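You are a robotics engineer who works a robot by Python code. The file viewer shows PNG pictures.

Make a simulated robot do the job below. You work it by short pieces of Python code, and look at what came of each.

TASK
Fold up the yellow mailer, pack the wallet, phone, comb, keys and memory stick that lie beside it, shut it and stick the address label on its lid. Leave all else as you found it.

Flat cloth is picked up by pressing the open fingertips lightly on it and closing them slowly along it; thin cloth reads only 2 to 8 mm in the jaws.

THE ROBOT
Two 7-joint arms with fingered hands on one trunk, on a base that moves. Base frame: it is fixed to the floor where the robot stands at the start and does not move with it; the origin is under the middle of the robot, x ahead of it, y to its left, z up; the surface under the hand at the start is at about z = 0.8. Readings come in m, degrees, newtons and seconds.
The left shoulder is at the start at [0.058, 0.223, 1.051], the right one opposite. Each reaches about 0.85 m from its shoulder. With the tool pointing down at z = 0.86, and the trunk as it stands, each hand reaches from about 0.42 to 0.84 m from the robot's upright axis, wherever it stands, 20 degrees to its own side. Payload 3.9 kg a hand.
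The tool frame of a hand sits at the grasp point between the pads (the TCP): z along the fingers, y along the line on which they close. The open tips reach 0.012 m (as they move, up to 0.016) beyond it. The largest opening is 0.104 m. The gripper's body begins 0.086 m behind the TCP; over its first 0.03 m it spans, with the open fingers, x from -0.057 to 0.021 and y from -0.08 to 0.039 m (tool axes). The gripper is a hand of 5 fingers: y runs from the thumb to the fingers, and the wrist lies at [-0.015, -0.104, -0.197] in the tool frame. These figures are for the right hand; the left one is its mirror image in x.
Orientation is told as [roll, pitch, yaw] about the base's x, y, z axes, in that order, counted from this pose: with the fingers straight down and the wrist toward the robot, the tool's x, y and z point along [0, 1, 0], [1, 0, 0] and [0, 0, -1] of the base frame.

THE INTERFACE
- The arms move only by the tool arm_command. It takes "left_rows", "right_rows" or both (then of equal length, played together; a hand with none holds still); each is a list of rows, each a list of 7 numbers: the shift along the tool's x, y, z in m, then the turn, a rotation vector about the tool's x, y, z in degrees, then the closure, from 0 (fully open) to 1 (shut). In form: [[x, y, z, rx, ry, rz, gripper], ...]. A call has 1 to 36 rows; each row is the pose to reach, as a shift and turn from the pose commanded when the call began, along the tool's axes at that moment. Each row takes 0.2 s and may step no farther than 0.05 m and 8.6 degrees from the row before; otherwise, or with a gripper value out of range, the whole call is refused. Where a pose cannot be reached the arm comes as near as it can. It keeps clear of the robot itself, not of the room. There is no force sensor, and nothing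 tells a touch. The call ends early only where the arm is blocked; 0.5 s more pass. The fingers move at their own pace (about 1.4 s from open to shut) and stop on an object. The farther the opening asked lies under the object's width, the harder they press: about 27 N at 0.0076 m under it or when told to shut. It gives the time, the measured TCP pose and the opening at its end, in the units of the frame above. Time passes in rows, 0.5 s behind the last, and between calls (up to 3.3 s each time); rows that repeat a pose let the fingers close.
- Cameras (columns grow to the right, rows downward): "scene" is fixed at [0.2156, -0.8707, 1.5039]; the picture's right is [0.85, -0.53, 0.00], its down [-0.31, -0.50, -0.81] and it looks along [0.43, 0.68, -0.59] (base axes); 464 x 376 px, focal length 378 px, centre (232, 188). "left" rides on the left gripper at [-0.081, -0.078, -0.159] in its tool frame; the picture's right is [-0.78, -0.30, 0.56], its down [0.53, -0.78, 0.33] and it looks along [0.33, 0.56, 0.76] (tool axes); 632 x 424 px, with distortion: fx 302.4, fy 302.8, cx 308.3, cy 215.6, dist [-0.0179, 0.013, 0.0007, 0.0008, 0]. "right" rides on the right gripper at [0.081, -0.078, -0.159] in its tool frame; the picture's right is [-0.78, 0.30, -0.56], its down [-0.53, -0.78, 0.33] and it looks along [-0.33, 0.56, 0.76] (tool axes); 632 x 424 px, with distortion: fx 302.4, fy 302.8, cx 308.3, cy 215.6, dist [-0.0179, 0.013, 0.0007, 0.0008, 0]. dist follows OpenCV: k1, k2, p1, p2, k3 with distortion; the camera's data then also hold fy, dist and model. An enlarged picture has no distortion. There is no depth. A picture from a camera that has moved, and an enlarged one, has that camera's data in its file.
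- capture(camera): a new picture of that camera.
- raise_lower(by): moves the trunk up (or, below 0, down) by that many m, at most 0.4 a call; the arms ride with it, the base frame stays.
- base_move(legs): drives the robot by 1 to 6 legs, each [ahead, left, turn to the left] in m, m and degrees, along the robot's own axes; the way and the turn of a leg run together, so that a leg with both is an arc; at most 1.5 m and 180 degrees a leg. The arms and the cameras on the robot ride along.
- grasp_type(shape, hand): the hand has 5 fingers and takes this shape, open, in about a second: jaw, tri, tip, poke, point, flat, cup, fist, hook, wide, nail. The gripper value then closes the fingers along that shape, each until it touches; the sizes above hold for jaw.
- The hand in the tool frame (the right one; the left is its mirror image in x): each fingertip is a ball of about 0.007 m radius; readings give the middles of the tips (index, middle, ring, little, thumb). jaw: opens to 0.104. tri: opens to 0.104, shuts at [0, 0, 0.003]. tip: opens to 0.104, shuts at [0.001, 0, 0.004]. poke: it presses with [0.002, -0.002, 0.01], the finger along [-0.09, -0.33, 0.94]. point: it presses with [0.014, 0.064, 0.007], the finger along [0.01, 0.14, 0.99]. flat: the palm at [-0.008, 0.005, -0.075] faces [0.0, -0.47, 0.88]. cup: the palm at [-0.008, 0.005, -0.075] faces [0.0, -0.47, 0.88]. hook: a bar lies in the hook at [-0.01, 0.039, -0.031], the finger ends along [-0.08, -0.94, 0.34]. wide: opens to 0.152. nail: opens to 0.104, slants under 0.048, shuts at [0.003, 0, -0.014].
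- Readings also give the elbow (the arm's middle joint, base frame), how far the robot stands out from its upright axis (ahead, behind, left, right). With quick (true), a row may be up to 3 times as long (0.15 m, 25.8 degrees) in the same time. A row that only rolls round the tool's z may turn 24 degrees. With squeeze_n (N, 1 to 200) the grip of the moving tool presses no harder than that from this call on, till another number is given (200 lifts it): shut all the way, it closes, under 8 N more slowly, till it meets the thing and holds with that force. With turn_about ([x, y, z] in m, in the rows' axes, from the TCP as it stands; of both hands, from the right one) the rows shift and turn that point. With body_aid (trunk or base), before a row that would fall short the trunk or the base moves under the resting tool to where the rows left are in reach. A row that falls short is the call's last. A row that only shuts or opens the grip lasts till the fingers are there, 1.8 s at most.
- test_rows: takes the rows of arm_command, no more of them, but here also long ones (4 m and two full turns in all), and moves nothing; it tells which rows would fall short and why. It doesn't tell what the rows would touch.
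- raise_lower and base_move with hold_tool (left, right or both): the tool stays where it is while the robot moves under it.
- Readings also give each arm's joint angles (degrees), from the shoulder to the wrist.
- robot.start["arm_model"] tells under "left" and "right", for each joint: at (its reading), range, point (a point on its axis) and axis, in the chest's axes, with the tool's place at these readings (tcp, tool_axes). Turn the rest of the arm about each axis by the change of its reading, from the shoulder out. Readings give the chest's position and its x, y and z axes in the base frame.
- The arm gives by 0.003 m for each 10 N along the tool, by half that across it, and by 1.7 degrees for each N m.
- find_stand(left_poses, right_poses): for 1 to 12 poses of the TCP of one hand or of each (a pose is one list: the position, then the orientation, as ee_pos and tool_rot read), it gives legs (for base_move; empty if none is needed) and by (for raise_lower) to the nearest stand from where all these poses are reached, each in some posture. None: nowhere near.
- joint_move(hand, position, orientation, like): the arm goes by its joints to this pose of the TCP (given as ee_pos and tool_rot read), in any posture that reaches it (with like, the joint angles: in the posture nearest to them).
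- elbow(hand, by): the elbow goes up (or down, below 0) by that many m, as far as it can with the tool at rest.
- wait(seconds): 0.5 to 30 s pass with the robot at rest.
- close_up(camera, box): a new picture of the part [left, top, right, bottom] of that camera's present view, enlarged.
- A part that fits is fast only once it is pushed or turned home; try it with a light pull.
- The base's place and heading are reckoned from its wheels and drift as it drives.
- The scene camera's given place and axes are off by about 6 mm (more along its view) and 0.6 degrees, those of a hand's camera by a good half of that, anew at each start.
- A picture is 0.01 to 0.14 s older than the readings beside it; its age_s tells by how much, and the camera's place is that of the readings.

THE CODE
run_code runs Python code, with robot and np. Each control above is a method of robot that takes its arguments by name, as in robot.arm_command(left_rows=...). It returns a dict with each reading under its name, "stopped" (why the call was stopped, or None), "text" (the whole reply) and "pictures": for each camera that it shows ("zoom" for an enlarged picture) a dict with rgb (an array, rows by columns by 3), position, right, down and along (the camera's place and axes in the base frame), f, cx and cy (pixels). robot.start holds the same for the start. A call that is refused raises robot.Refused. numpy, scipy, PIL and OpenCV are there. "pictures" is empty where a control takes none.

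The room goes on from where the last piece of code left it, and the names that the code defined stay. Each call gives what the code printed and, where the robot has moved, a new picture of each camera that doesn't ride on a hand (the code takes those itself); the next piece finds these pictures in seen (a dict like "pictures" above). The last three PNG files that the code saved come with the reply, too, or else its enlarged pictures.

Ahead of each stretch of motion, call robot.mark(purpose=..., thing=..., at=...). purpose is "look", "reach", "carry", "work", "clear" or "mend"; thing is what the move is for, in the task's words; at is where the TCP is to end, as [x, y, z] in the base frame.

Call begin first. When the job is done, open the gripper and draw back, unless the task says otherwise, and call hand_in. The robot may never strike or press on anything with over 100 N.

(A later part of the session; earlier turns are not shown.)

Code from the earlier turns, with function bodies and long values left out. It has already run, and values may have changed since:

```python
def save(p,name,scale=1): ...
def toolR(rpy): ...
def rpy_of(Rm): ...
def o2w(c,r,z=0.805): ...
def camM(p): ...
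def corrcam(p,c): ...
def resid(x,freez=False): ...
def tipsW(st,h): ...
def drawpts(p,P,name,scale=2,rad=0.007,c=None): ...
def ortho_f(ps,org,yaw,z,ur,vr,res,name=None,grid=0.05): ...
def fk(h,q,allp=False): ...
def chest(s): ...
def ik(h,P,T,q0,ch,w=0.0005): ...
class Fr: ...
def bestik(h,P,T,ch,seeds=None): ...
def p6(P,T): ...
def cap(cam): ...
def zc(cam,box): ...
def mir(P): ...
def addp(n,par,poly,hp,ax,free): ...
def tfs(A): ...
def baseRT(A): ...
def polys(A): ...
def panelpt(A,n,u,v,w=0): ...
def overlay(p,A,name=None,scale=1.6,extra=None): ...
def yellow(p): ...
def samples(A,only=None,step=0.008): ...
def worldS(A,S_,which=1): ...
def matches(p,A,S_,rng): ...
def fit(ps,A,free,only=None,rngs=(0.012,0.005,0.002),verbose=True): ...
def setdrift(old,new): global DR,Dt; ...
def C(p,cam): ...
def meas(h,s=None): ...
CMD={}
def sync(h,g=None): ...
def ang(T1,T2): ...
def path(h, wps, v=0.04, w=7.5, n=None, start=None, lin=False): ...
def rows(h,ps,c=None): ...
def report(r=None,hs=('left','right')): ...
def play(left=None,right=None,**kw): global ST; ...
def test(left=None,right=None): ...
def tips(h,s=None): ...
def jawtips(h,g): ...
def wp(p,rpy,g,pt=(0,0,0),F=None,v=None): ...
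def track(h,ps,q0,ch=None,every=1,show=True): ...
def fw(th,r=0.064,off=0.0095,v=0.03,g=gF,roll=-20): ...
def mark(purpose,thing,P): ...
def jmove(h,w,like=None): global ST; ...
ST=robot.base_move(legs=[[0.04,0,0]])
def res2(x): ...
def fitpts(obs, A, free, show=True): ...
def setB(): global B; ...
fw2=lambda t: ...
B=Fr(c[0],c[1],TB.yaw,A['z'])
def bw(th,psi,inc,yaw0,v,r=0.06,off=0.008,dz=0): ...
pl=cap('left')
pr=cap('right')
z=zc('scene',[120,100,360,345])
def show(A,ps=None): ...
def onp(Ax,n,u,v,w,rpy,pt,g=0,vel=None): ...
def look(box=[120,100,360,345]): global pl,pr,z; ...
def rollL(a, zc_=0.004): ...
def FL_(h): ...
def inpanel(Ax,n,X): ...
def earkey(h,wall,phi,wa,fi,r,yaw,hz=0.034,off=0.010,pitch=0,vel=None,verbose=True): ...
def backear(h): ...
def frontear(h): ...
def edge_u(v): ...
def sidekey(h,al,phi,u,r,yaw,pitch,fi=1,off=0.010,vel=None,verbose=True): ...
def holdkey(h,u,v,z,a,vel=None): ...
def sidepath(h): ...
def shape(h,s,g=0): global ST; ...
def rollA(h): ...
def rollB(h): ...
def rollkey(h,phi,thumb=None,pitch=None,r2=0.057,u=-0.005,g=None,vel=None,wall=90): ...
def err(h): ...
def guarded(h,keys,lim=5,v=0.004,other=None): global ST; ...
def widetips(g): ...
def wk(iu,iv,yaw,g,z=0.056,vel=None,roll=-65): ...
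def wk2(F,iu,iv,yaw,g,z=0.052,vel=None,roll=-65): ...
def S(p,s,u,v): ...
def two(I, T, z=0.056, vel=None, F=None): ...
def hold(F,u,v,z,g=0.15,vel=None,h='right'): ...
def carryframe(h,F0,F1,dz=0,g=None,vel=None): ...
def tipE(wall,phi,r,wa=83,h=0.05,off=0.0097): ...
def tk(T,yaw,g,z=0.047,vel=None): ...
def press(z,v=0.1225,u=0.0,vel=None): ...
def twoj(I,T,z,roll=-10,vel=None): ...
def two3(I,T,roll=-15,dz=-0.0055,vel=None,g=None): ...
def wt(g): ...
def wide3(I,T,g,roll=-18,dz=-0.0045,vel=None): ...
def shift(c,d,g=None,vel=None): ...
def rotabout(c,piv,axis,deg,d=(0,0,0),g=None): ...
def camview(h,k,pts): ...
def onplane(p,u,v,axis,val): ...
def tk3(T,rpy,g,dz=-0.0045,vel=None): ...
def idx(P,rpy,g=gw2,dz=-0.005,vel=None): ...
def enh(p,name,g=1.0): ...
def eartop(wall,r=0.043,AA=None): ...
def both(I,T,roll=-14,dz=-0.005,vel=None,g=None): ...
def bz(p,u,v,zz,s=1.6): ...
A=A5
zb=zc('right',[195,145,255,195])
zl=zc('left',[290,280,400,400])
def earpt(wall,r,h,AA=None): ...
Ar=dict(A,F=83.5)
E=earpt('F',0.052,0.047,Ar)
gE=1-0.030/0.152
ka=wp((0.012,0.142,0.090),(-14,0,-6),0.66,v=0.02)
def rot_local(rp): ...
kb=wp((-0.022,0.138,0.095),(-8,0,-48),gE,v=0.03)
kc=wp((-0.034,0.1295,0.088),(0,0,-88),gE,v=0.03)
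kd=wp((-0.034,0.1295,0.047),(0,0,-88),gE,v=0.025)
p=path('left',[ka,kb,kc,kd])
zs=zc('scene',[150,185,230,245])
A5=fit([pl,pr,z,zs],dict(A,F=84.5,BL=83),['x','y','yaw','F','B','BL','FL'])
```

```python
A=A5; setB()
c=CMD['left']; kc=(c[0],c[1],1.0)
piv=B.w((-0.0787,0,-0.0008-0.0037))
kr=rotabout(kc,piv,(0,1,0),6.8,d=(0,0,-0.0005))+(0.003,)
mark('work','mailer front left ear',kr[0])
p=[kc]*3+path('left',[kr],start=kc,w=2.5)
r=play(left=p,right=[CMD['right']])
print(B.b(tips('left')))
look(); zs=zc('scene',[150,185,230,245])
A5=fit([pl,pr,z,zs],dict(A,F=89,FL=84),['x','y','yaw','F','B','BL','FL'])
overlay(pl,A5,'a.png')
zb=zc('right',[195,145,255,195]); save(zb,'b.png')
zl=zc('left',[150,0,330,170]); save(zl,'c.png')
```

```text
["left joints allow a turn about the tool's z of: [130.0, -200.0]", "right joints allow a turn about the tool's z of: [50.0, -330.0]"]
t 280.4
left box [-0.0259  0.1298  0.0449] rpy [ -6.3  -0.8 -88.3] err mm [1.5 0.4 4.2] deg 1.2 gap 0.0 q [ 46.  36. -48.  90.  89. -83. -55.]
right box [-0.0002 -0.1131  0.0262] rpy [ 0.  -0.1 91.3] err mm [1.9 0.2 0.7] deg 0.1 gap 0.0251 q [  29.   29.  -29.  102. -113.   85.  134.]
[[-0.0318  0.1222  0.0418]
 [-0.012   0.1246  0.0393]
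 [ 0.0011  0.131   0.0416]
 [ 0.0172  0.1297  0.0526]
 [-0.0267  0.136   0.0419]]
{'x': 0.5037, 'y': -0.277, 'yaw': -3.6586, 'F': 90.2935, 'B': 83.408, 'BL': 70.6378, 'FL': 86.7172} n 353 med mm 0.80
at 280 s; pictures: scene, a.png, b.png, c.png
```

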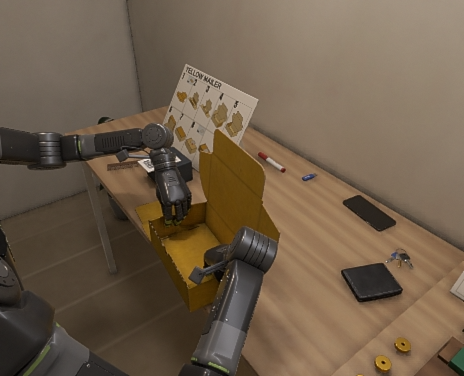

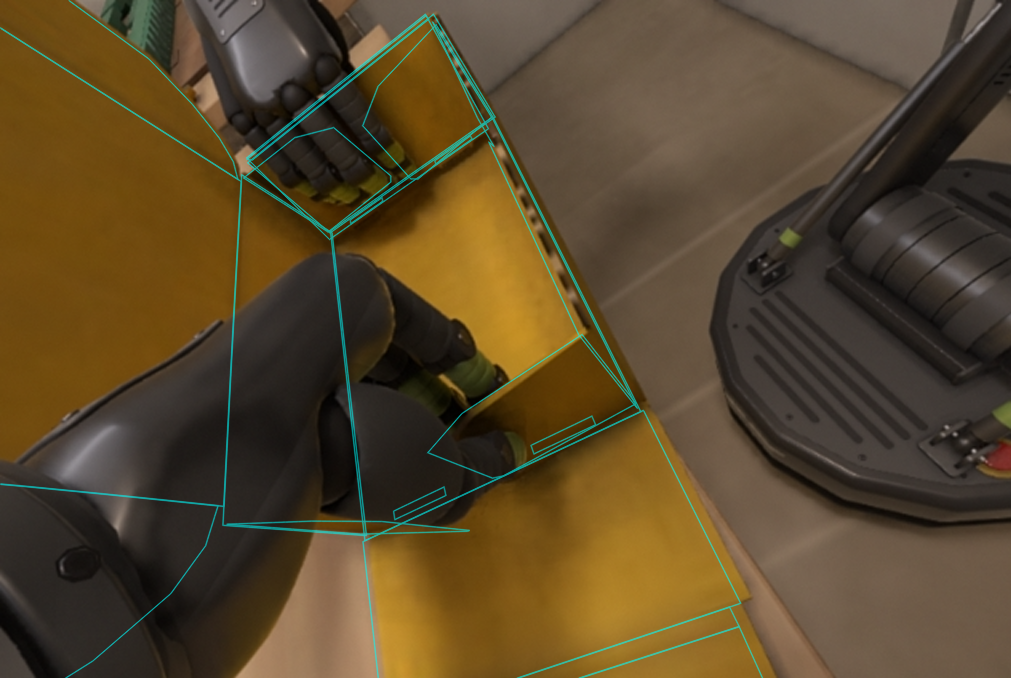

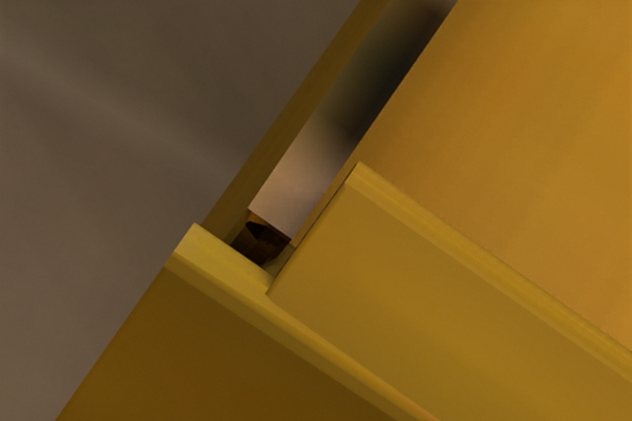

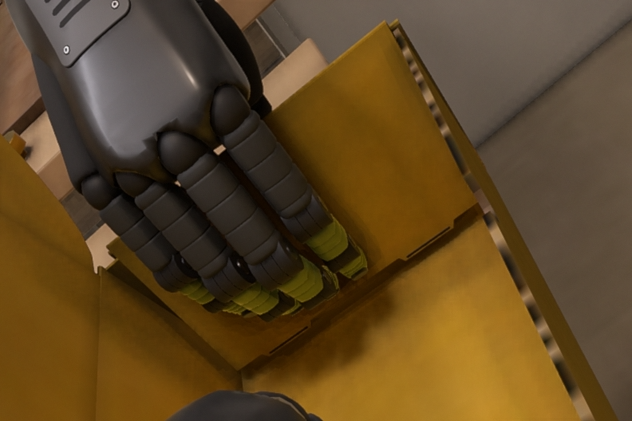

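```python
A=dict(A5,F=83.3,BL=82,FL=77); setB()
gW=1-0.130/0.152; print(wt(gW))
kh=wide3((0.044,0.1235,0.089),(-0.099,0.098,0.076),gW,roll=-24,vel=0.02)
print(np.round(rpy_of(B.R.T@kh[1]),1),B.b(kh[0]),B.b(kh[0]+wt(gW)@kh[1].T))
c=CMD['left']
k0=(c[0],c[1],0.83)
k1=shift(k0,(-0.002,0,0.045),g=0.75,vel=0.025)
k2=wp((-0.028,0.122,0.102),(-14,-3,-40),0.42,v=0.03)
k3=shift(kh,(0,0,0.010),vel=0.03)
p=[k0,k0]+path('left',[k1,k2,k3,kh],start=k0); test(left=p)
for k in p:
    t=wt(k[2]); print(np.round(B.b(k[0]+np.array([t[0],t[0]+[0.049,0,-0.016],t[1]])@k[1].T),3).tolist())
```

```text
[[-0.0055  0.071  -0.0046]
 [ 0.001  -0.071  -0.0036]]
[-24.   -3.7  12.3] [-0.0255  0.1115  0.0735] [[ 0.044   0.1235  0.0845]
 [-0.0954  0.0986  0.0718]]
18 rows: every row is in reach
left fingertips at the last pose, as now bent (base frame): [[0.494, -0.17, 0.881], [0.49, -0.152, 0.872], [0.483, -0.138, 0.87], [0.482, -0.121, 0.875], [0.481, -0.166, 0.878]]
[[-0.032, 0.111, 0.038], [0.018, 0.113, 0.048], [-0.027, 0.149, 0.037]]
[[-0.032, 0.111, 0.038], [0.018, 0.113, 0.048], [-0.027, 0.149, 0.037]]
[[-0.033, 0.108, 0.069], [0.017, 0.11, 0.079], [-0.029, 0.153, 0.067]]
[[-0.033, 0.104, 0.084], [0.017, 0.107, 0.094], [-0.03, 0.156, 0.083]]
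[[-0.029, 0.1, 0.09], [0.021, 0.109, 0.099], [-0.034, 0.159, 0.087]]
[[-0.024, 0.095, 0.094], [0.024, 0.111, 0.102], [-0.039, 0.161, 0.09]]
[[-0.018, 0.091, 0.097], [0.028, 0.113, 0.105], [-0.044, 0.161, 0.093]]
[[-0.011, 0.088, 0.1], [0.032, 0.116, 0.106], [-0.05, 0.16, 0.094]]
[[-0.004, 0.086, 0.102], [0.035, 0.119, 0.107], [-0.057, 0.158, 0.095]]
[[0.004, 0.085, 0.103], [0.038, 0.123, 0.107], [-0.064, 0.155, 0.095]]
[[0.011, 0.086, 0.104], [0.041, 0.128, 0.106], [-0.07, 0.151, 0.095]]
[[0.018, 0.088, 0.104], [0.042, 0.134, 0.105], [-0.076, 0.145, 0.093]]
[[0.025, 0.091, 0.103], [0.043, 0.139, 0.104], [-0.081, 0.137, 0.091]]
[[0.031, 0.096, 0.103], [0.043, 0.146, 0.102], [-0.085, 0.129, 0.09]]
[[0.036, 0.102, 0.102], [0.042, 0.153, 0.1], [-0.089, 0.121, 0.089]]
[[0.041, 0.109, 0.1], [0.04, 0.161, 0.096], [-0.092, 0.112, 0.086]]
[[0.043, 0.119, 0.096], [0.036, 0.169, 0.092], [-0.095, 0.103, 0.083]]
[[0.044, 0.123, 0.084], [0.033, 0.174, 0.079], [-0.095, 0.099, 0.072]]
at 280 s; pictures: scene
```

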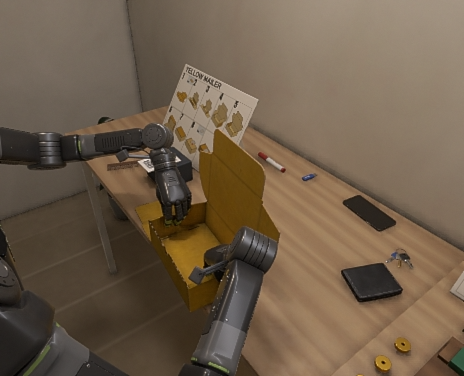

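```python
gW=1-0.134/0.152
kh=wide3((0.0435,0.1235,0.089),(-0.099,0.098,0.076),gW,roll=-24,vel=0.02); k3=shift(kh,(0,0,0.010),vel=0.03)
p=[k0,k0]+path('left',[k1,k2,k3,kh],start=k0)
mark('reach','mailer back left ear and front wall',kh[0])
r=play(left=p,right=[CMD['right']])
look(); zs=zc('scene',[150,185,230,245])
A5=fit([pl,pr,z,zs],A,['x','y','yaw','F','B','BL','FL']); A=A5; setB()
print(B.b(tips('left'))); ex=tips('left')
zl=zc('left',[200,130,400,264]); overlay(zl,A,'a.png',extra=ex); overlay(pl,A,'b.png',extra=ex); overlay(zs,A,'c.png',extra=ex)
```

```text
["left joints allow a turn about the tool's z of: [50.0, -50.0]", "right joints allow a turn about the tool's z of: [50.0, -330.0]"]
t 285.6
left box [-0.0258  0.1116  0.0759] rpy [-24.9  -3.9  12.4] err mm [2.  1.  3.9] deg 0.9 gap 0.1342 q [ 19.  38. -36. 128.  22. -72.  65.]
right box [ 0.0004 -0.1121  0.0264] rpy [-0.1 -0.1 91.5] err mm [1.4 0.2 0.9] deg 0.2 gap 0.0247 q [  29.   29.  -29.  102. -113.   85.  134.]
{'x': 0.5049, 'y': -0.2744, 'yaw': -3.2888, 'F': 84.1802, 'B': 83.524, 'BL': 79.918, 'FL': 82.7556} n 341 med mm 0.59
[[ 0.0464  0.122   0.0905]
 [ 0.043   0.1364  0.0824]
 [ 0.0413  0.1521  0.0777]
 [ 0.0306  0.1736  0.0881]
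 [-0.1005  0.0958  0.0772]]
at 286 s; pictures: scene, a.png, b.png, c.png
```

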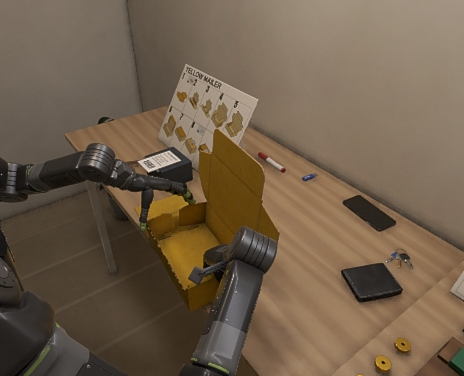

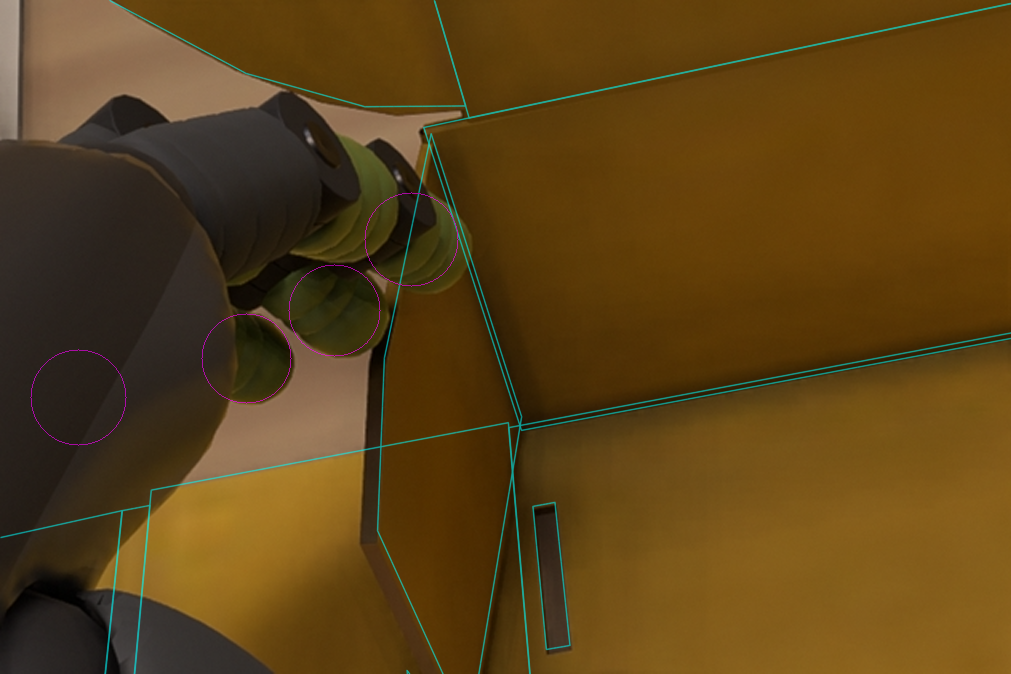

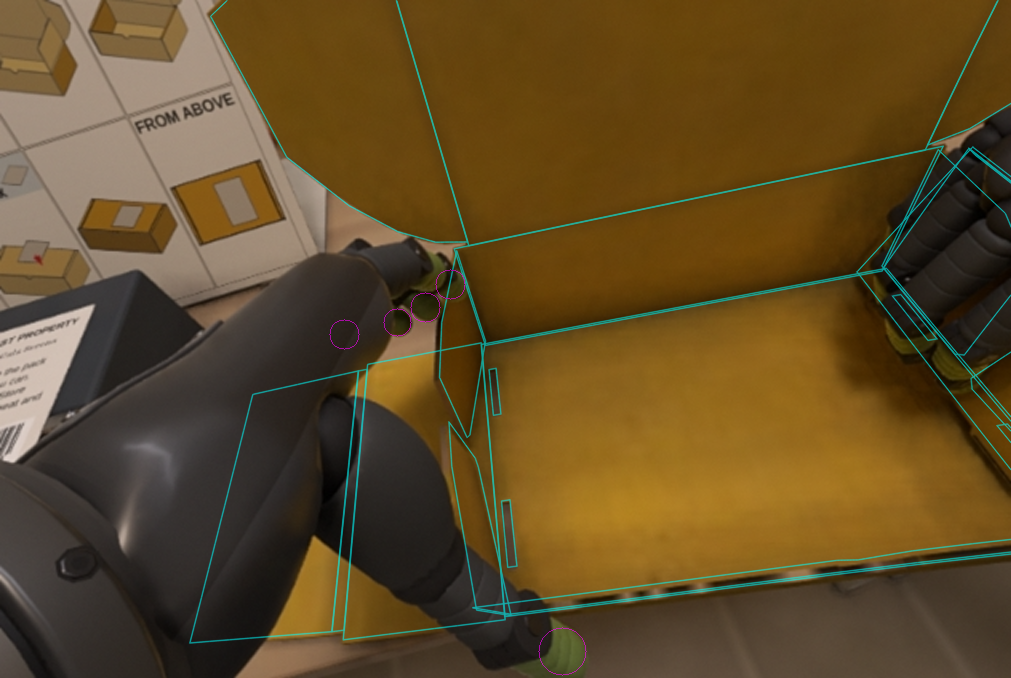

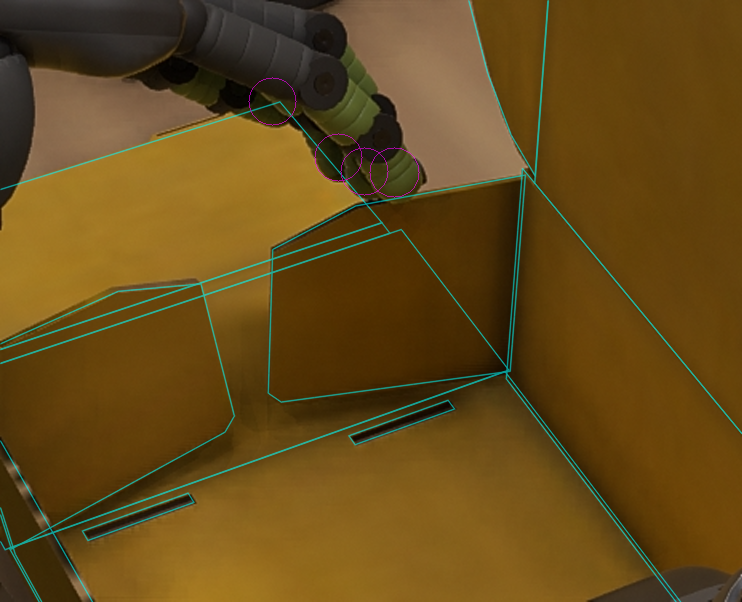

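```python
c=CMD['left']; It=c[0]+wt(c[2])[0]@c[1].T
ka=shift(c,(0,0.004,-0.002),vel=0.005)
kb=rotabout(c,It,(0,1,0),2.5,d=(0,0.0042,-0.0125))+(0.005,)
g2=1-0.118/0.152
kc=shift(kb,(0.0005,0,-0.0025),g=g2)
p=path('left',[ka,kb]); p+=path('left',[kc],start=kb[:3],n=4)
mark('work','mailer front and back walls',kc[0])
r=play(left=p,right=[CMD['right']])
look(); zs=zc('scene',[150,185,230,245])
A5=fit([pl,pr,z,zs],dict(A,F=88,B=88),['x','y','yaw','F','B','BL','FL'])
print(B.b(tips('left'))); ex=tips('left')
zl=zc('left',[200,130,400,264]); overlay(zl,A5,'a.png',extra=ex); overlay(pl,A5,'b.png',extra=ex)
zb=zc('right',[185,135,265,205]); save(zb,'c.png')
```

```text
["left joints allow a turn about the tool's z of: [230.0, -50.0]", "right joints allow a turn about the tool's z of: [50.0, -330.0]"]
t 288.5
left box [-0.0287  0.1134  0.0643] rpy [-24.4  -1.5  11.9] err mm [-0.6  1.2  4.2] deg 0.9 gap 0.1177 q [ 20.  38. -36. 127.  24. -72.  64.]
right box [-0.0014 -0.1148  0.0265] rpy [-0.1 -0.1 91.1] err mm [1.4 0.2 1. ] deg 0.2 gap 0.0217 q [  29.   29.  -29.  102. -113.   85.  134.]
{'x': 0.5, 'y': -0.2763, 'yaw': -2.9277, 'F': 94.7353, 'B': 83.3953, 'BL': 79.888, 'FL': 73.4677} n 114 med mm 1.05
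[[ 0.0362  0.1218  0.0697]
 [ 0.0345  0.1373  0.0618]
 [ 0.0304  0.1518  0.0581]
 [ 0.023   0.1751  0.0694]
 [-0.0947  0.1007  0.0637]]
at 288 s; pictures: scene, a.png, b.png, c.png
```

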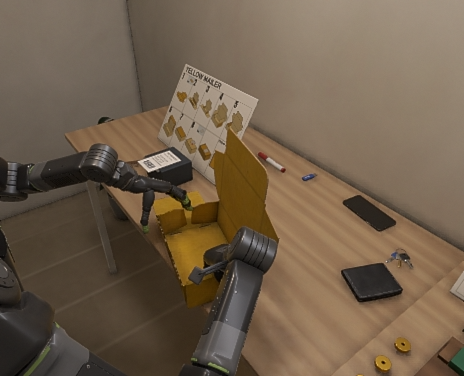

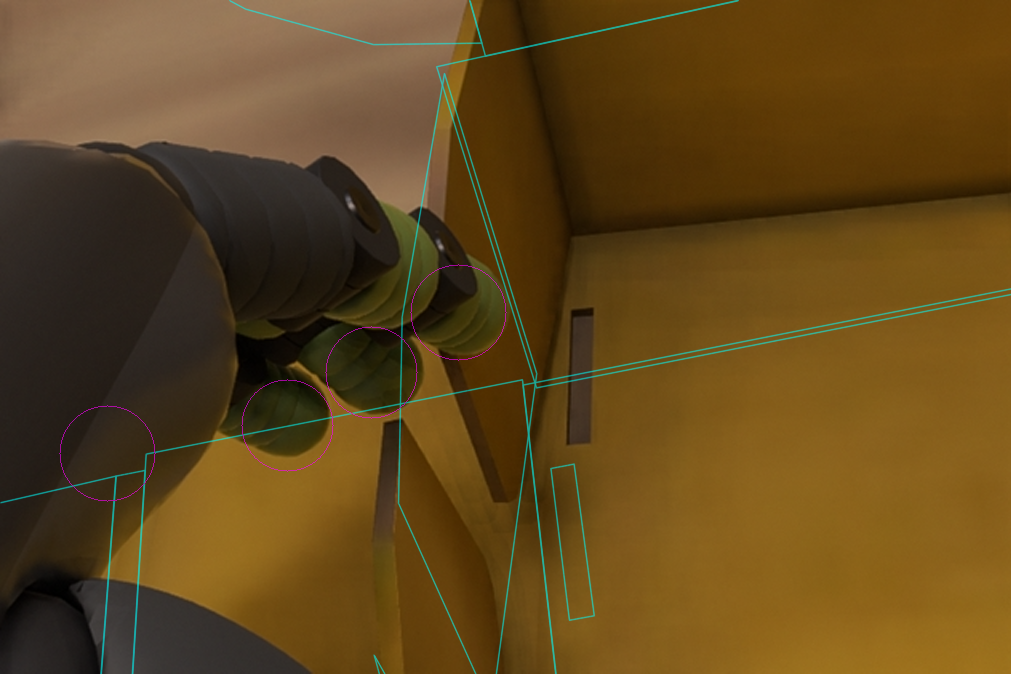

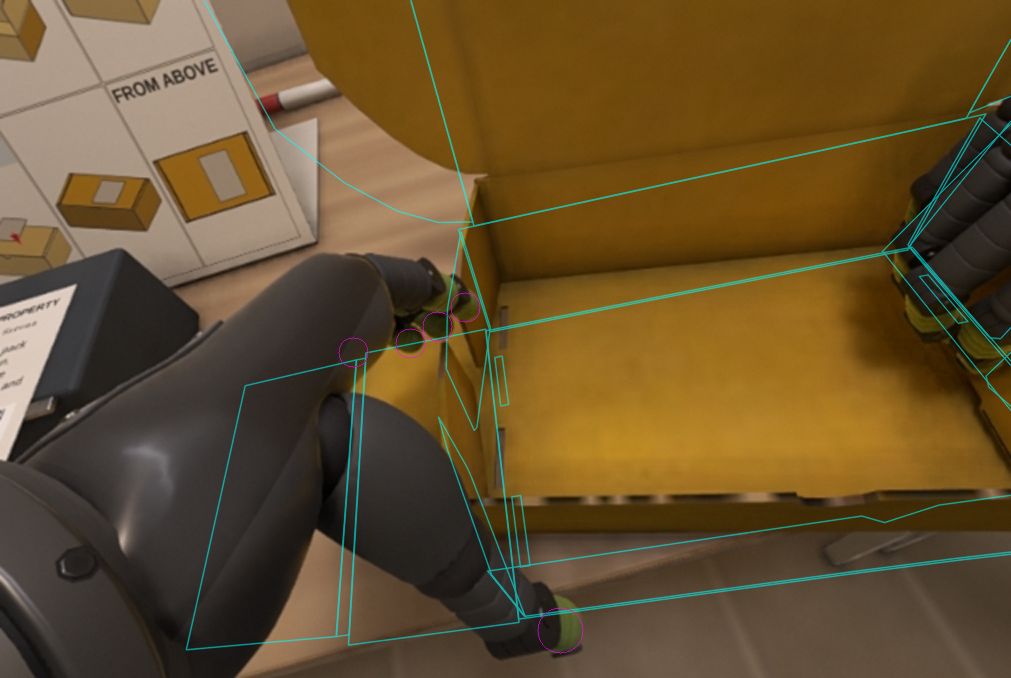

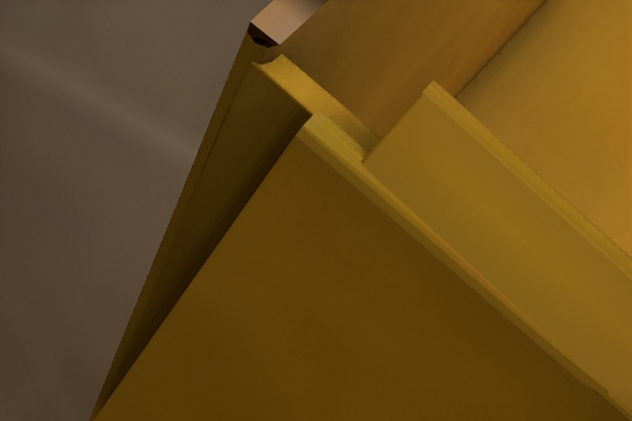

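```python
best=None
for yw in (-9,-11,-13):
    F0=Fr(A['x'],A['y'],A['yaw'],A['z']); pv=F0.w((0,-0.12,0)); 
    x=pv[0]-0.12*np.sin(np.radians(yw)); y=pv[1]+0.12*np.cos(np.radians(yw))
    A5=fit([pl,pr,z,zs],dict(A,x=x,y=y,yaw=yw,F=83.5,B=87),['x','y','yaw','F','B','BL','FL'])
A5=fit([pl,pr,z,zs],A5,['x','y','yaw','F','B','BL','FL','SR'])
A=A5; setB(); report(); print(B.b(tips('left'))); print(B.b(tips('right')))
show(A)
```

```text
{'x': 0.5214, 'y': -0.2766, 'yaw': -10.9021, 'F': 82.8259, 'B': 84.1008, 'BL': 83.1733, 'FL': 85.1474} n 365 med mm 0.65
{'x': 0.5215, 'y': -0.2766, 'yaw': -10.8906, 'F': 83.0399, 'B': 84.1116, 'BL': 83.1914, 'FL': 84.6458} n 370 med mm 0.65
{'x': 0.5215, 'y': -0.2766, 'yaw': -10.8926, 'F': 83.0219, 'B': 84.1131, 'BL': 83.2407, 'FL': 84.7423} n 372 med mm 0.66
{'x': 0.5214, 'y': -0.2765, 'yaw': -10.9011, 'F': 82.9002, 'B': 84.1003, 'BL': 83.2717, 'FL': 85.4271, 'SR': 85.909} n 366 med mm 0.65
left box [-0.0601  0.1076  0.0643] rpy [-24.4  -1.5  19.5] err mm [-0.8  1.1  4.2] deg 0.9 gap 0.1177 q [ 20.  38. -36. 127.  24. -72.  64.]
right box [-0.0028 -0.115   0.0265] rpy [-0.1 -0.1 98.7] err mm [1.4 0.4 1. ] deg 0.2 gap 0.0217 q [  29.   29.  -29.  102. -113.   85.  134.]
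[[ 0.0031  0.1245  0.0697]
 [-0.0006  0.1397  0.0618]
 [-0.0066  0.1535  0.0581]
 [-0.017   0.1755  0.0694]
 [-0.1238  0.0863  0.0637]]
[[-0.0106 -0.0994  0.0217]
 [ 0.0056 -0.095   0.0237]
 [ 0.0218 -0.0916  0.0269]
 [ 0.0349 -0.0877  0.0384]
 [-0.0004 -0.1343  0.0244]]
at 288 s; pictures: a.png, b.png, c.png
```

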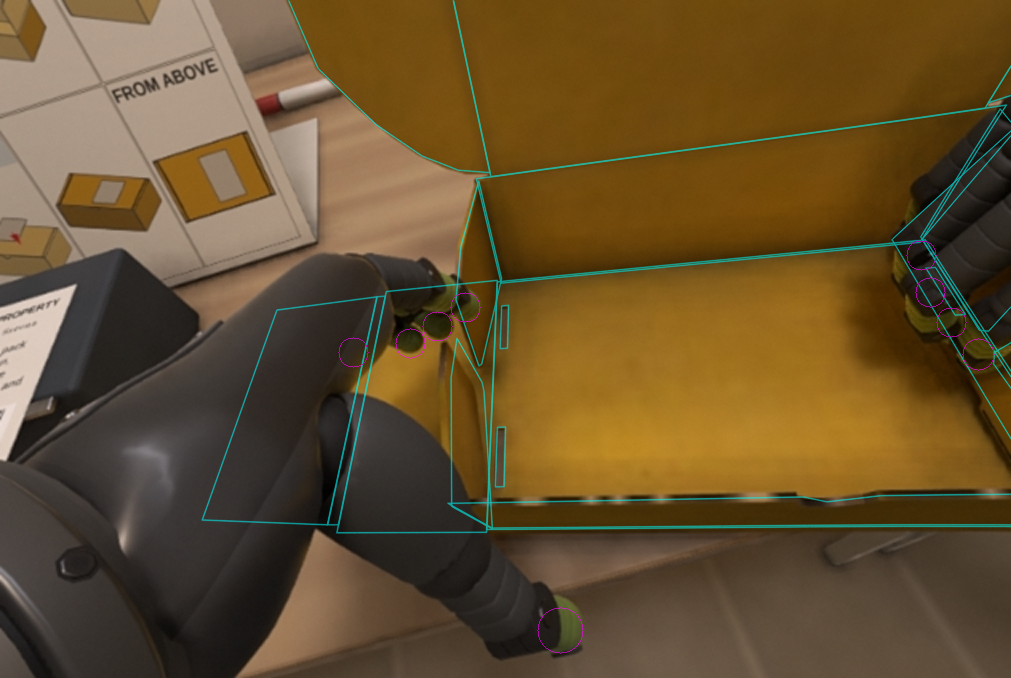

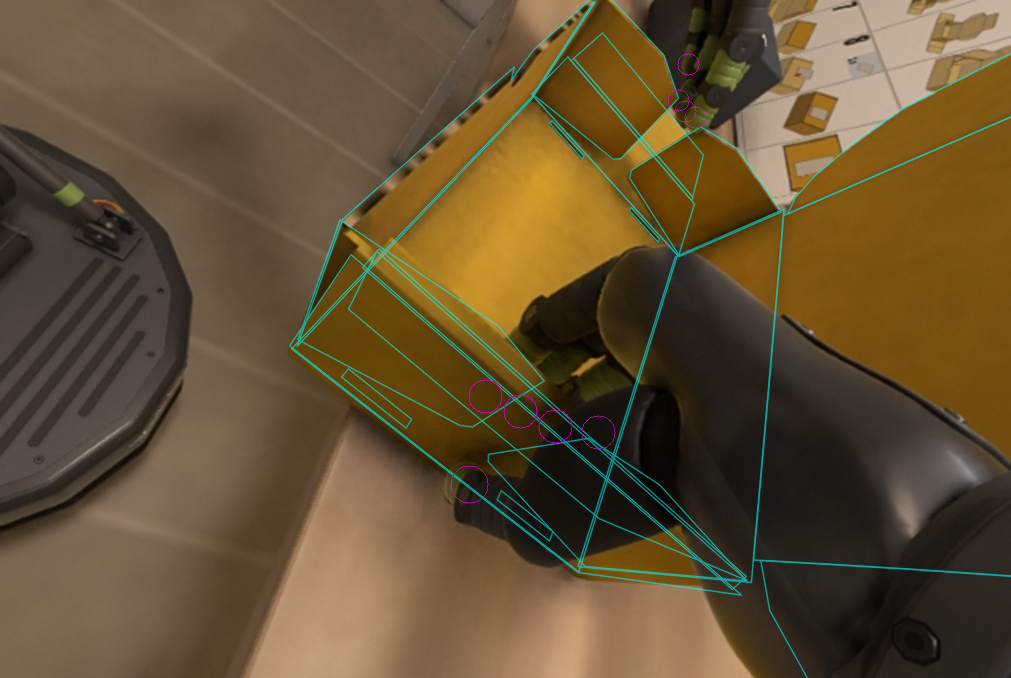

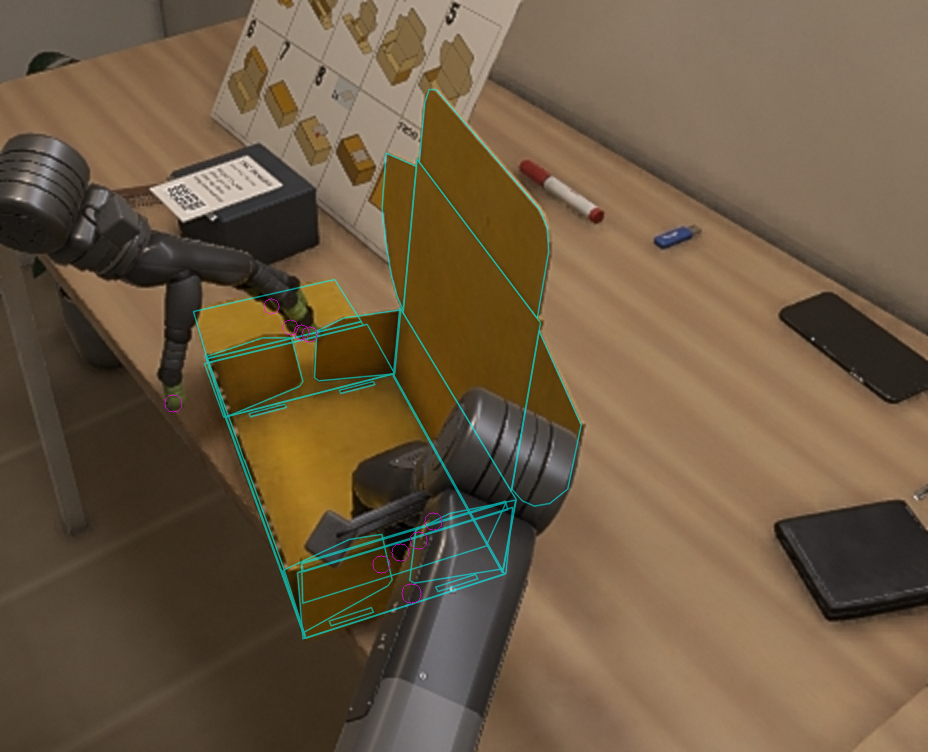

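```python
gW=1-0.146/0.152
kh=wide3((0.0585,0.1225,0.090),(-0.099,0.100,0.079),gW,roll=-24,vel=0.015)
print(np.round(rpy_of(B.R.T@kh[1]),1),B.b(kh[0]),B.b(kh[0]+wt(gW)@kh[1].T))
c=CMD['left']
k1=shift(c,(0.004,0,0.020),vel=0.02)
k2=shift(kh,(-0.008,0,0.006),vel=0.025)
pL=path('left',[k1,k2,kh])
cr=CMD['right']; kR=rotabout(cr,cr[0],(0,0,1),-6.5,d=(0,-0.001,0))
pR=path('right',[kR],n=len(pL))
for k in pL:
    t=wt(k[2]); print(np.round(B.b(k[0]+np.array([t[0],t[0]+[0.017,0,0],t[1]])@k[1].T),3).tolist())
mark('mend','mailer back left ear and front wall',kh[0])
r=play(left=pL,right=pR)
look(); zs=zc('scene',[165,175,245,235])
A5=fit([pl,pr,z,zs],A,['x','y','yaw','F','B','BL','FL','SR']); A=A5; setB()
print(B.b(tips('left'))); ex=tips('left'); print(B.b(tips('right')))
zl=zc('left',[200,110,400,244]); overlay(zl,A,'a.png',extra=ex); overlay(pl,A,'b.png',extra=ex); overlay(zs,A,'c.png',extra=ex)
```

```text
[-24.   -2.7  10.1] [-0.0187  0.1093  0.0696] [[ 0.0585  0.1225  0.0855]
 [-0.0977  0.1002  0.0746]]
[[0.007, 0.124, 0.084], [0.002, 0.138, 0.077], [-0.117, 0.085, 0.078]]
[[0.04, 0.123, 0.09], [0.037, 0.138, 0.083], [-0.108, 0.096, 0.08]]
[[0.059, 0.123, 0.086], [0.056, 0.138, 0.079], [-0.098, 0.1, 0.075]]
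["left joints allow a turn about the tool's z of: [210.0, -120.0]", "right joints allow a turn about the tool's z of: [50.0, -340.0]"]
t 289.6
left box [-0.0187  0.1119  0.0737] rpy [-24.7  -2.9  10. ] err mm [-0.   2.6  4.1] deg 0.8 gap 0.1453 q [ 27.  38. -36. 117.  36. -66.  51.]
right box [-0.0036 -0.1157  0.0268] rpy [ 0.2 -0.1 92.2] err mm [0.6 0.7 1.3] deg 0.2 gap 0.0227 q [  27.   29.  -28.  105. -116.   83.  140.]
{'x': 0.5211, 'y': -0.2781, 'yaw': -10.7328, 'F': 83.6526, 'B': 84.2096, 'BL': 84.1638, 'FL': 82.3234, 'SR': 86.8854} n 388 med mm 0.64
[[ 0.0583  0.1261  0.0912]
 [ 0.0575  0.1407  0.0821]
 [ 0.0548  0.1569  0.0789]
 [ 0.0462  0.1817  0.0906]
 [-0.0988  0.1049  0.0809]]
[[-0.0103 -0.096   0.0219]
 [ 0.0068 -0.0951  0.0239]
 [ 0.0233 -0.0936  0.027 ]
 [ 0.0369 -0.0913  0.0385]
 [-0.0037 -0.1334  0.0247]]
at 290 s; pictures: scene, a.png, b.png, c.png
```

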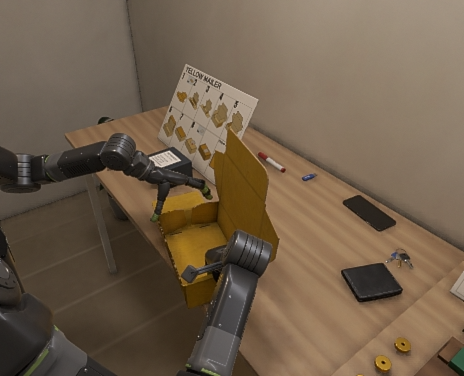

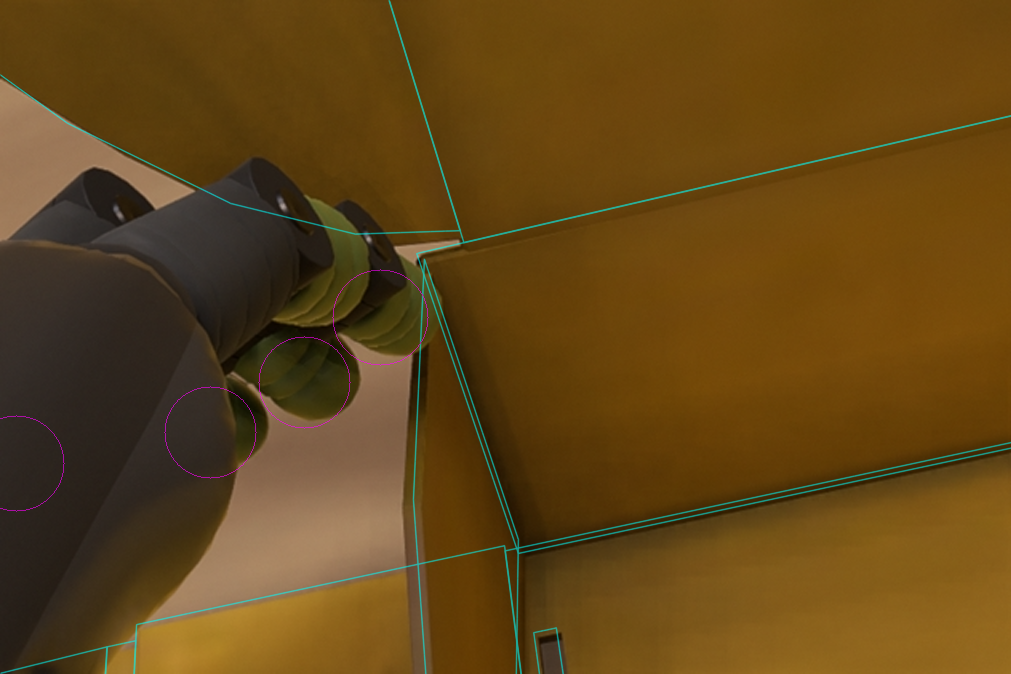

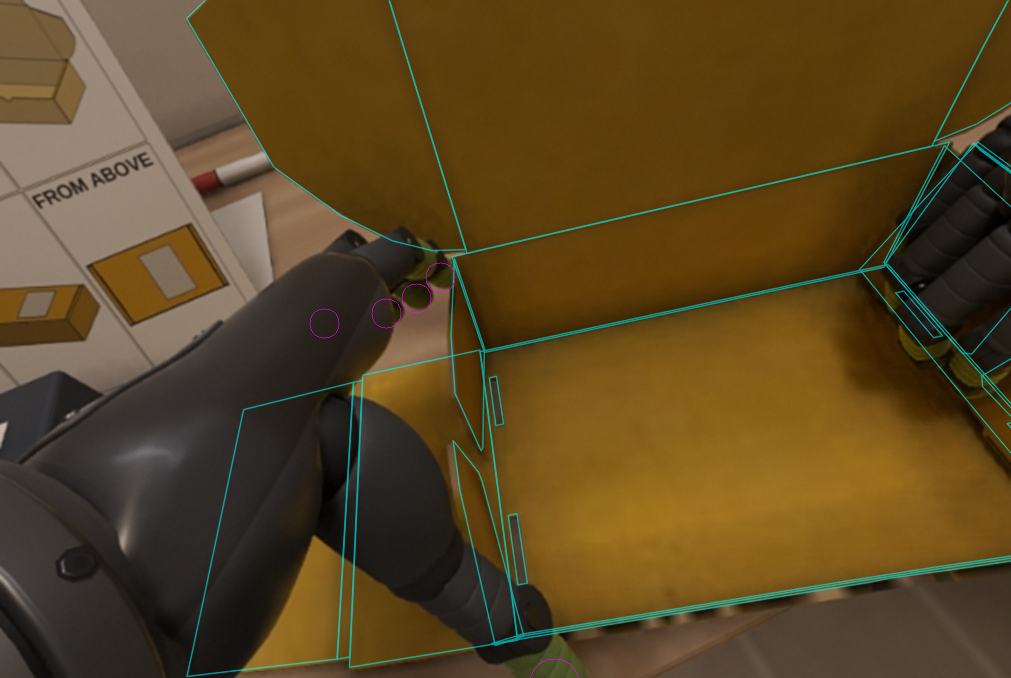

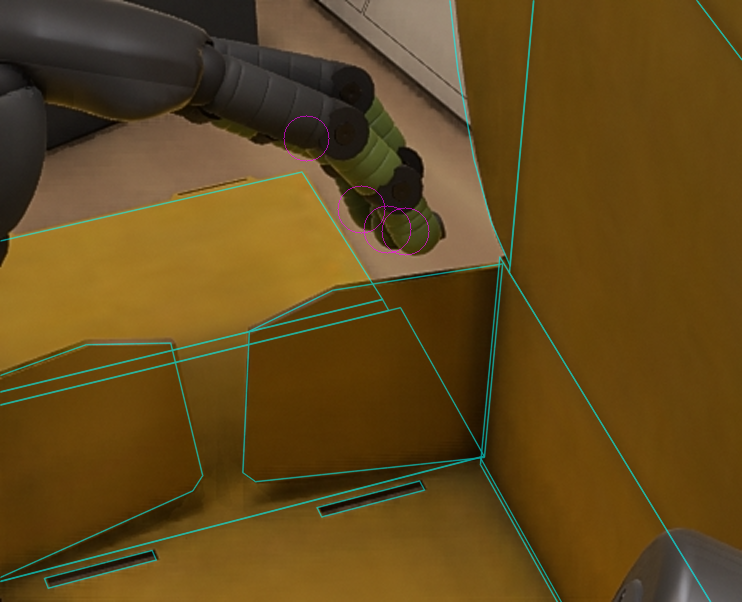

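```python
c=CMD['left']
ka=shift(c,(-0.002,-0.002,-0.006),vel=0.006)
kb=shift(c,(-0.003,-0.002,-0.0115),vel=0.004)
kc=shift(c,(-0.008,-0.002,-0.0155),vel=0.003)
mark('work','mailer back wall',kc[0])
r=play(left=path('left',[ka,kb,kc],lin=True),right=[CMD['right']])
look(); zs=zc('scene',[165,175,245,235])
A5=fit([pl,pr,z,zs],dict(A,B=88),['x','y','yaw','F','B','BL','FL','SR']); A=A5; setB()
print(B.b(tips('left'))); ex=tips('left'); print(B.b(tips('right')))
zl=zc('left',[200,110,400,244]); overlay(zl,A,'a.png',extra=ex); overlay(pl,A,'b.png',extra=ex); overlay(zs,A,'c.png',extra=ex)
```

```text
["left joints allow a turn about the tool's z of: [210.0, -120.0]", "right joints allow a turn about the tool's z of: [50.0, -340.0]"]
t 291.2
left box [-0.0248  0.1086  0.0621] rpy [-24.6  -2.7   9.9] err mm [ 1.5 -0.4  8. ] deg 0.6 gap 0.1456 q [ 25.  38. -37. 118.  34. -64.  52.]
right box [-0.004  -0.1142  0.0267] rpy [ 0.2 -0.1 92. ] err mm [0.5 0.5 1.2] deg 0.2 gap 0.0212 q [  27.   29.  -28.  105. -116.   83.  140.]
{'x': 0.521, 'y': -0.278, 'yaw': -10.8002, 'F': 82.7415, 'B': 84.1816, 'BL': 83.0629, 'FL': 82.6185, 'SR': 85.9959} n 343 med mm 0.73
[[ 0.0533  0.1215  0.0788]
 [ 0.0509  0.1358  0.0702]
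 [ 0.0481  0.152   0.0671]
 [ 0.0395  0.1768  0.0788]
 [-0.1058  0.0977  0.0692]]
[[-0.0103 -0.0963  0.0218]
 [ 0.0069 -0.0954  0.0238]
 [ 0.0234 -0.0939  0.0269]
 [ 0.0369 -0.0915  0.0384]
 [-0.0036 -0.1337  0.0246]]
at 291 s; pictures: scene, a.png, b.png, c.png
```

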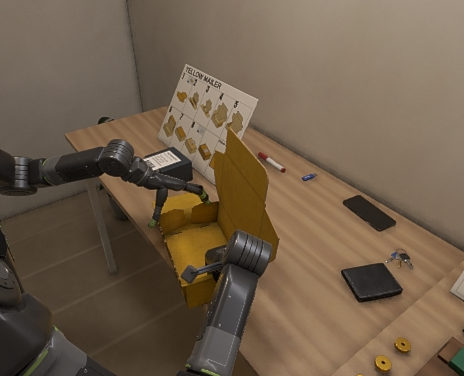

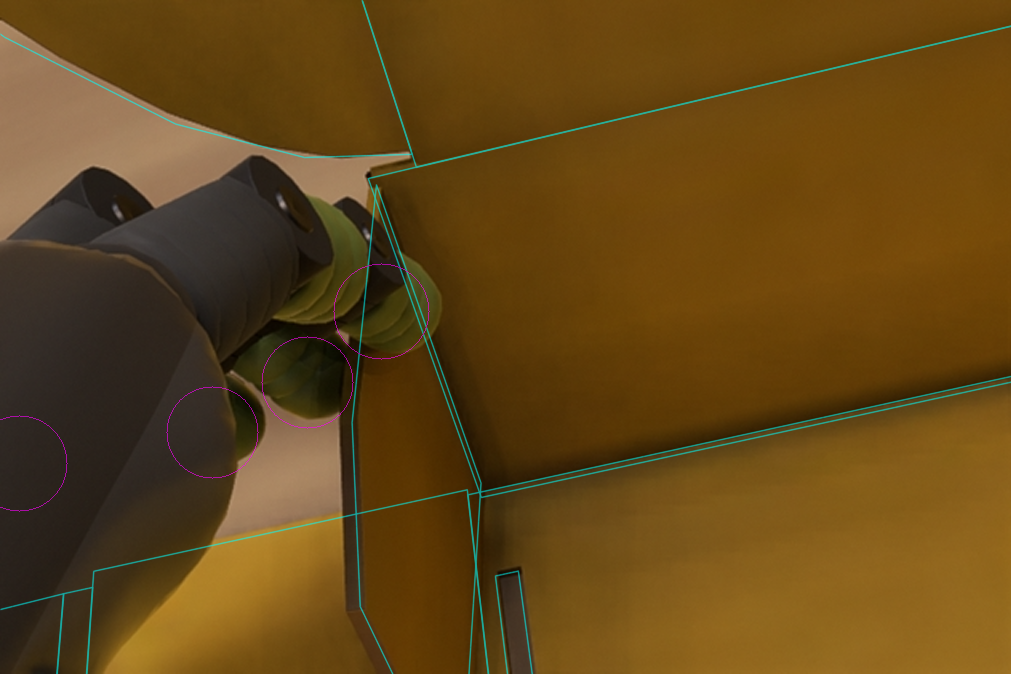

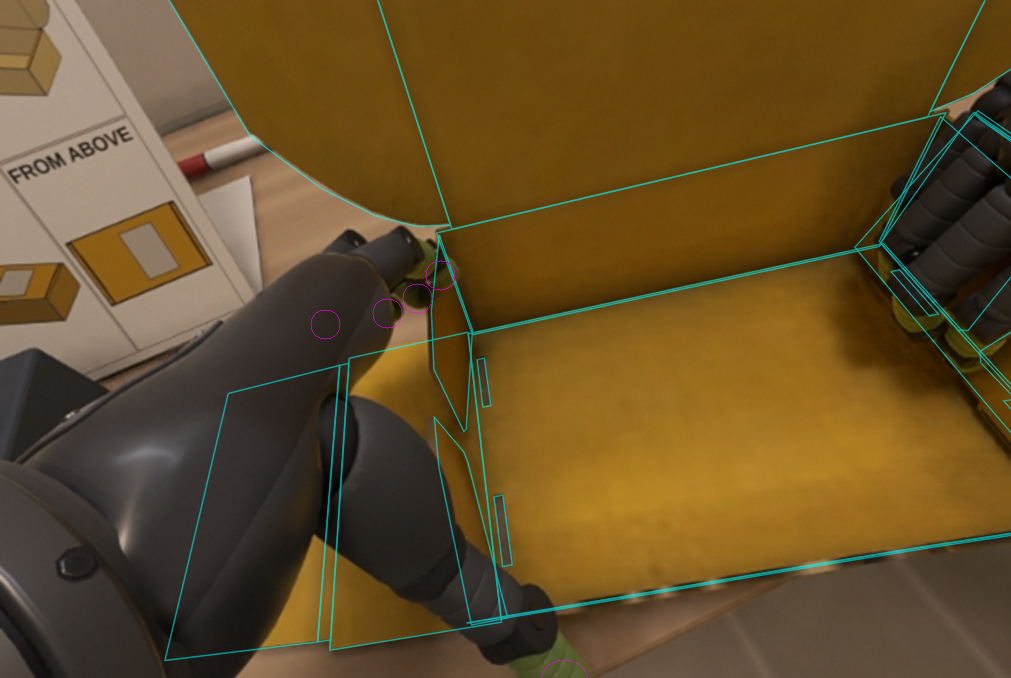

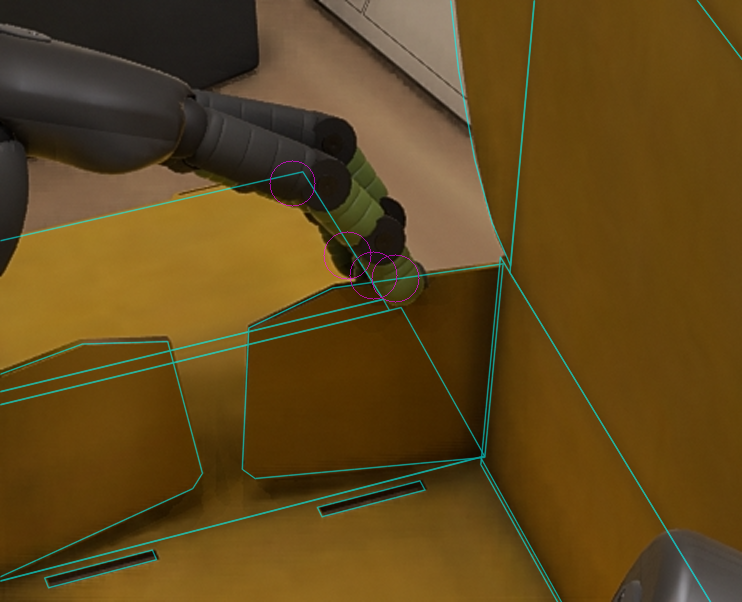

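```python
c=CMD['left']
ka=shift(c,(-0.0005,0.001,-0.004),vel=0.002)
kb=shift(c,(-0.005,0.001,-0.0065),vel=0.0025)
mark('work','mailer back wall',kb[0])
r=play(left=path('left',[ka,kb],lin=True),right=[CMD['right']])
look(); zs=zc('scene',[165,175,245,235])
A5=fit([pl,pr,z,zs],dict(A,B=87),['x','y','yaw','F','B','BL','FL','SR']); A=A5; setB()
print(B.b(tips('left'))); ex=tips('left'); print(B.b(tips('right')))
zl=zc('left',[200,110,400,244]); overlay(zl,A,'a.png',extra=ex); overlay(pl,A,'b.png',extra=ex); overlay(zs,A,'c.png',extra=ex)
```

```text
["left joints allow a turn about the tool's z of: [210.0, -120.0]", "right joints allow a turn about the tool's z of: [50.0, -340.0]"]
t 292.7
left box [-0.0294  0.1095  0.052 ] rpy [-24.6  -3.   10. ] err mm [ 2.  -0.4  4.4] deg 0.7 gap 0.1476 q [ 24.  38. -37. 118.  34. -62.  52.]
right box [-0.0041 -0.1143  0.0269] rpy [ 0.1 -0.1 92.1] err mm [0.2 0.5 1.4] deg 0.2 gap 0.0212 q [  27.   29.  -28.  105. -116.   83.  140.]
{'x': 0.5211, 'y': -0.2782, 'yaw': -10.8481, 'F': 86.8889, 'B': 85.9439, 'BL': 79.5338, 'FL': 82.0356, 'SR': 86.7233} n 364 med mm 0.74
[[ 0.0489  0.1214  0.0702]
 [ 0.047   0.137   0.0615]
 [ 0.0434  0.1531  0.0574]
 [ 0.0347  0.1779  0.0691]
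 [-0.1095  0.1029  0.0576]]
[[-0.0106 -0.0961  0.0219]
 [ 0.0066 -0.0952  0.024 ]
 [ 0.023  -0.0937  0.0272]
 [ 0.0366 -0.0913  0.0387]
 [-0.0039 -0.1335  0.0248]]
at 293 s; pictures: scene, a.png, b.png, c.png
```

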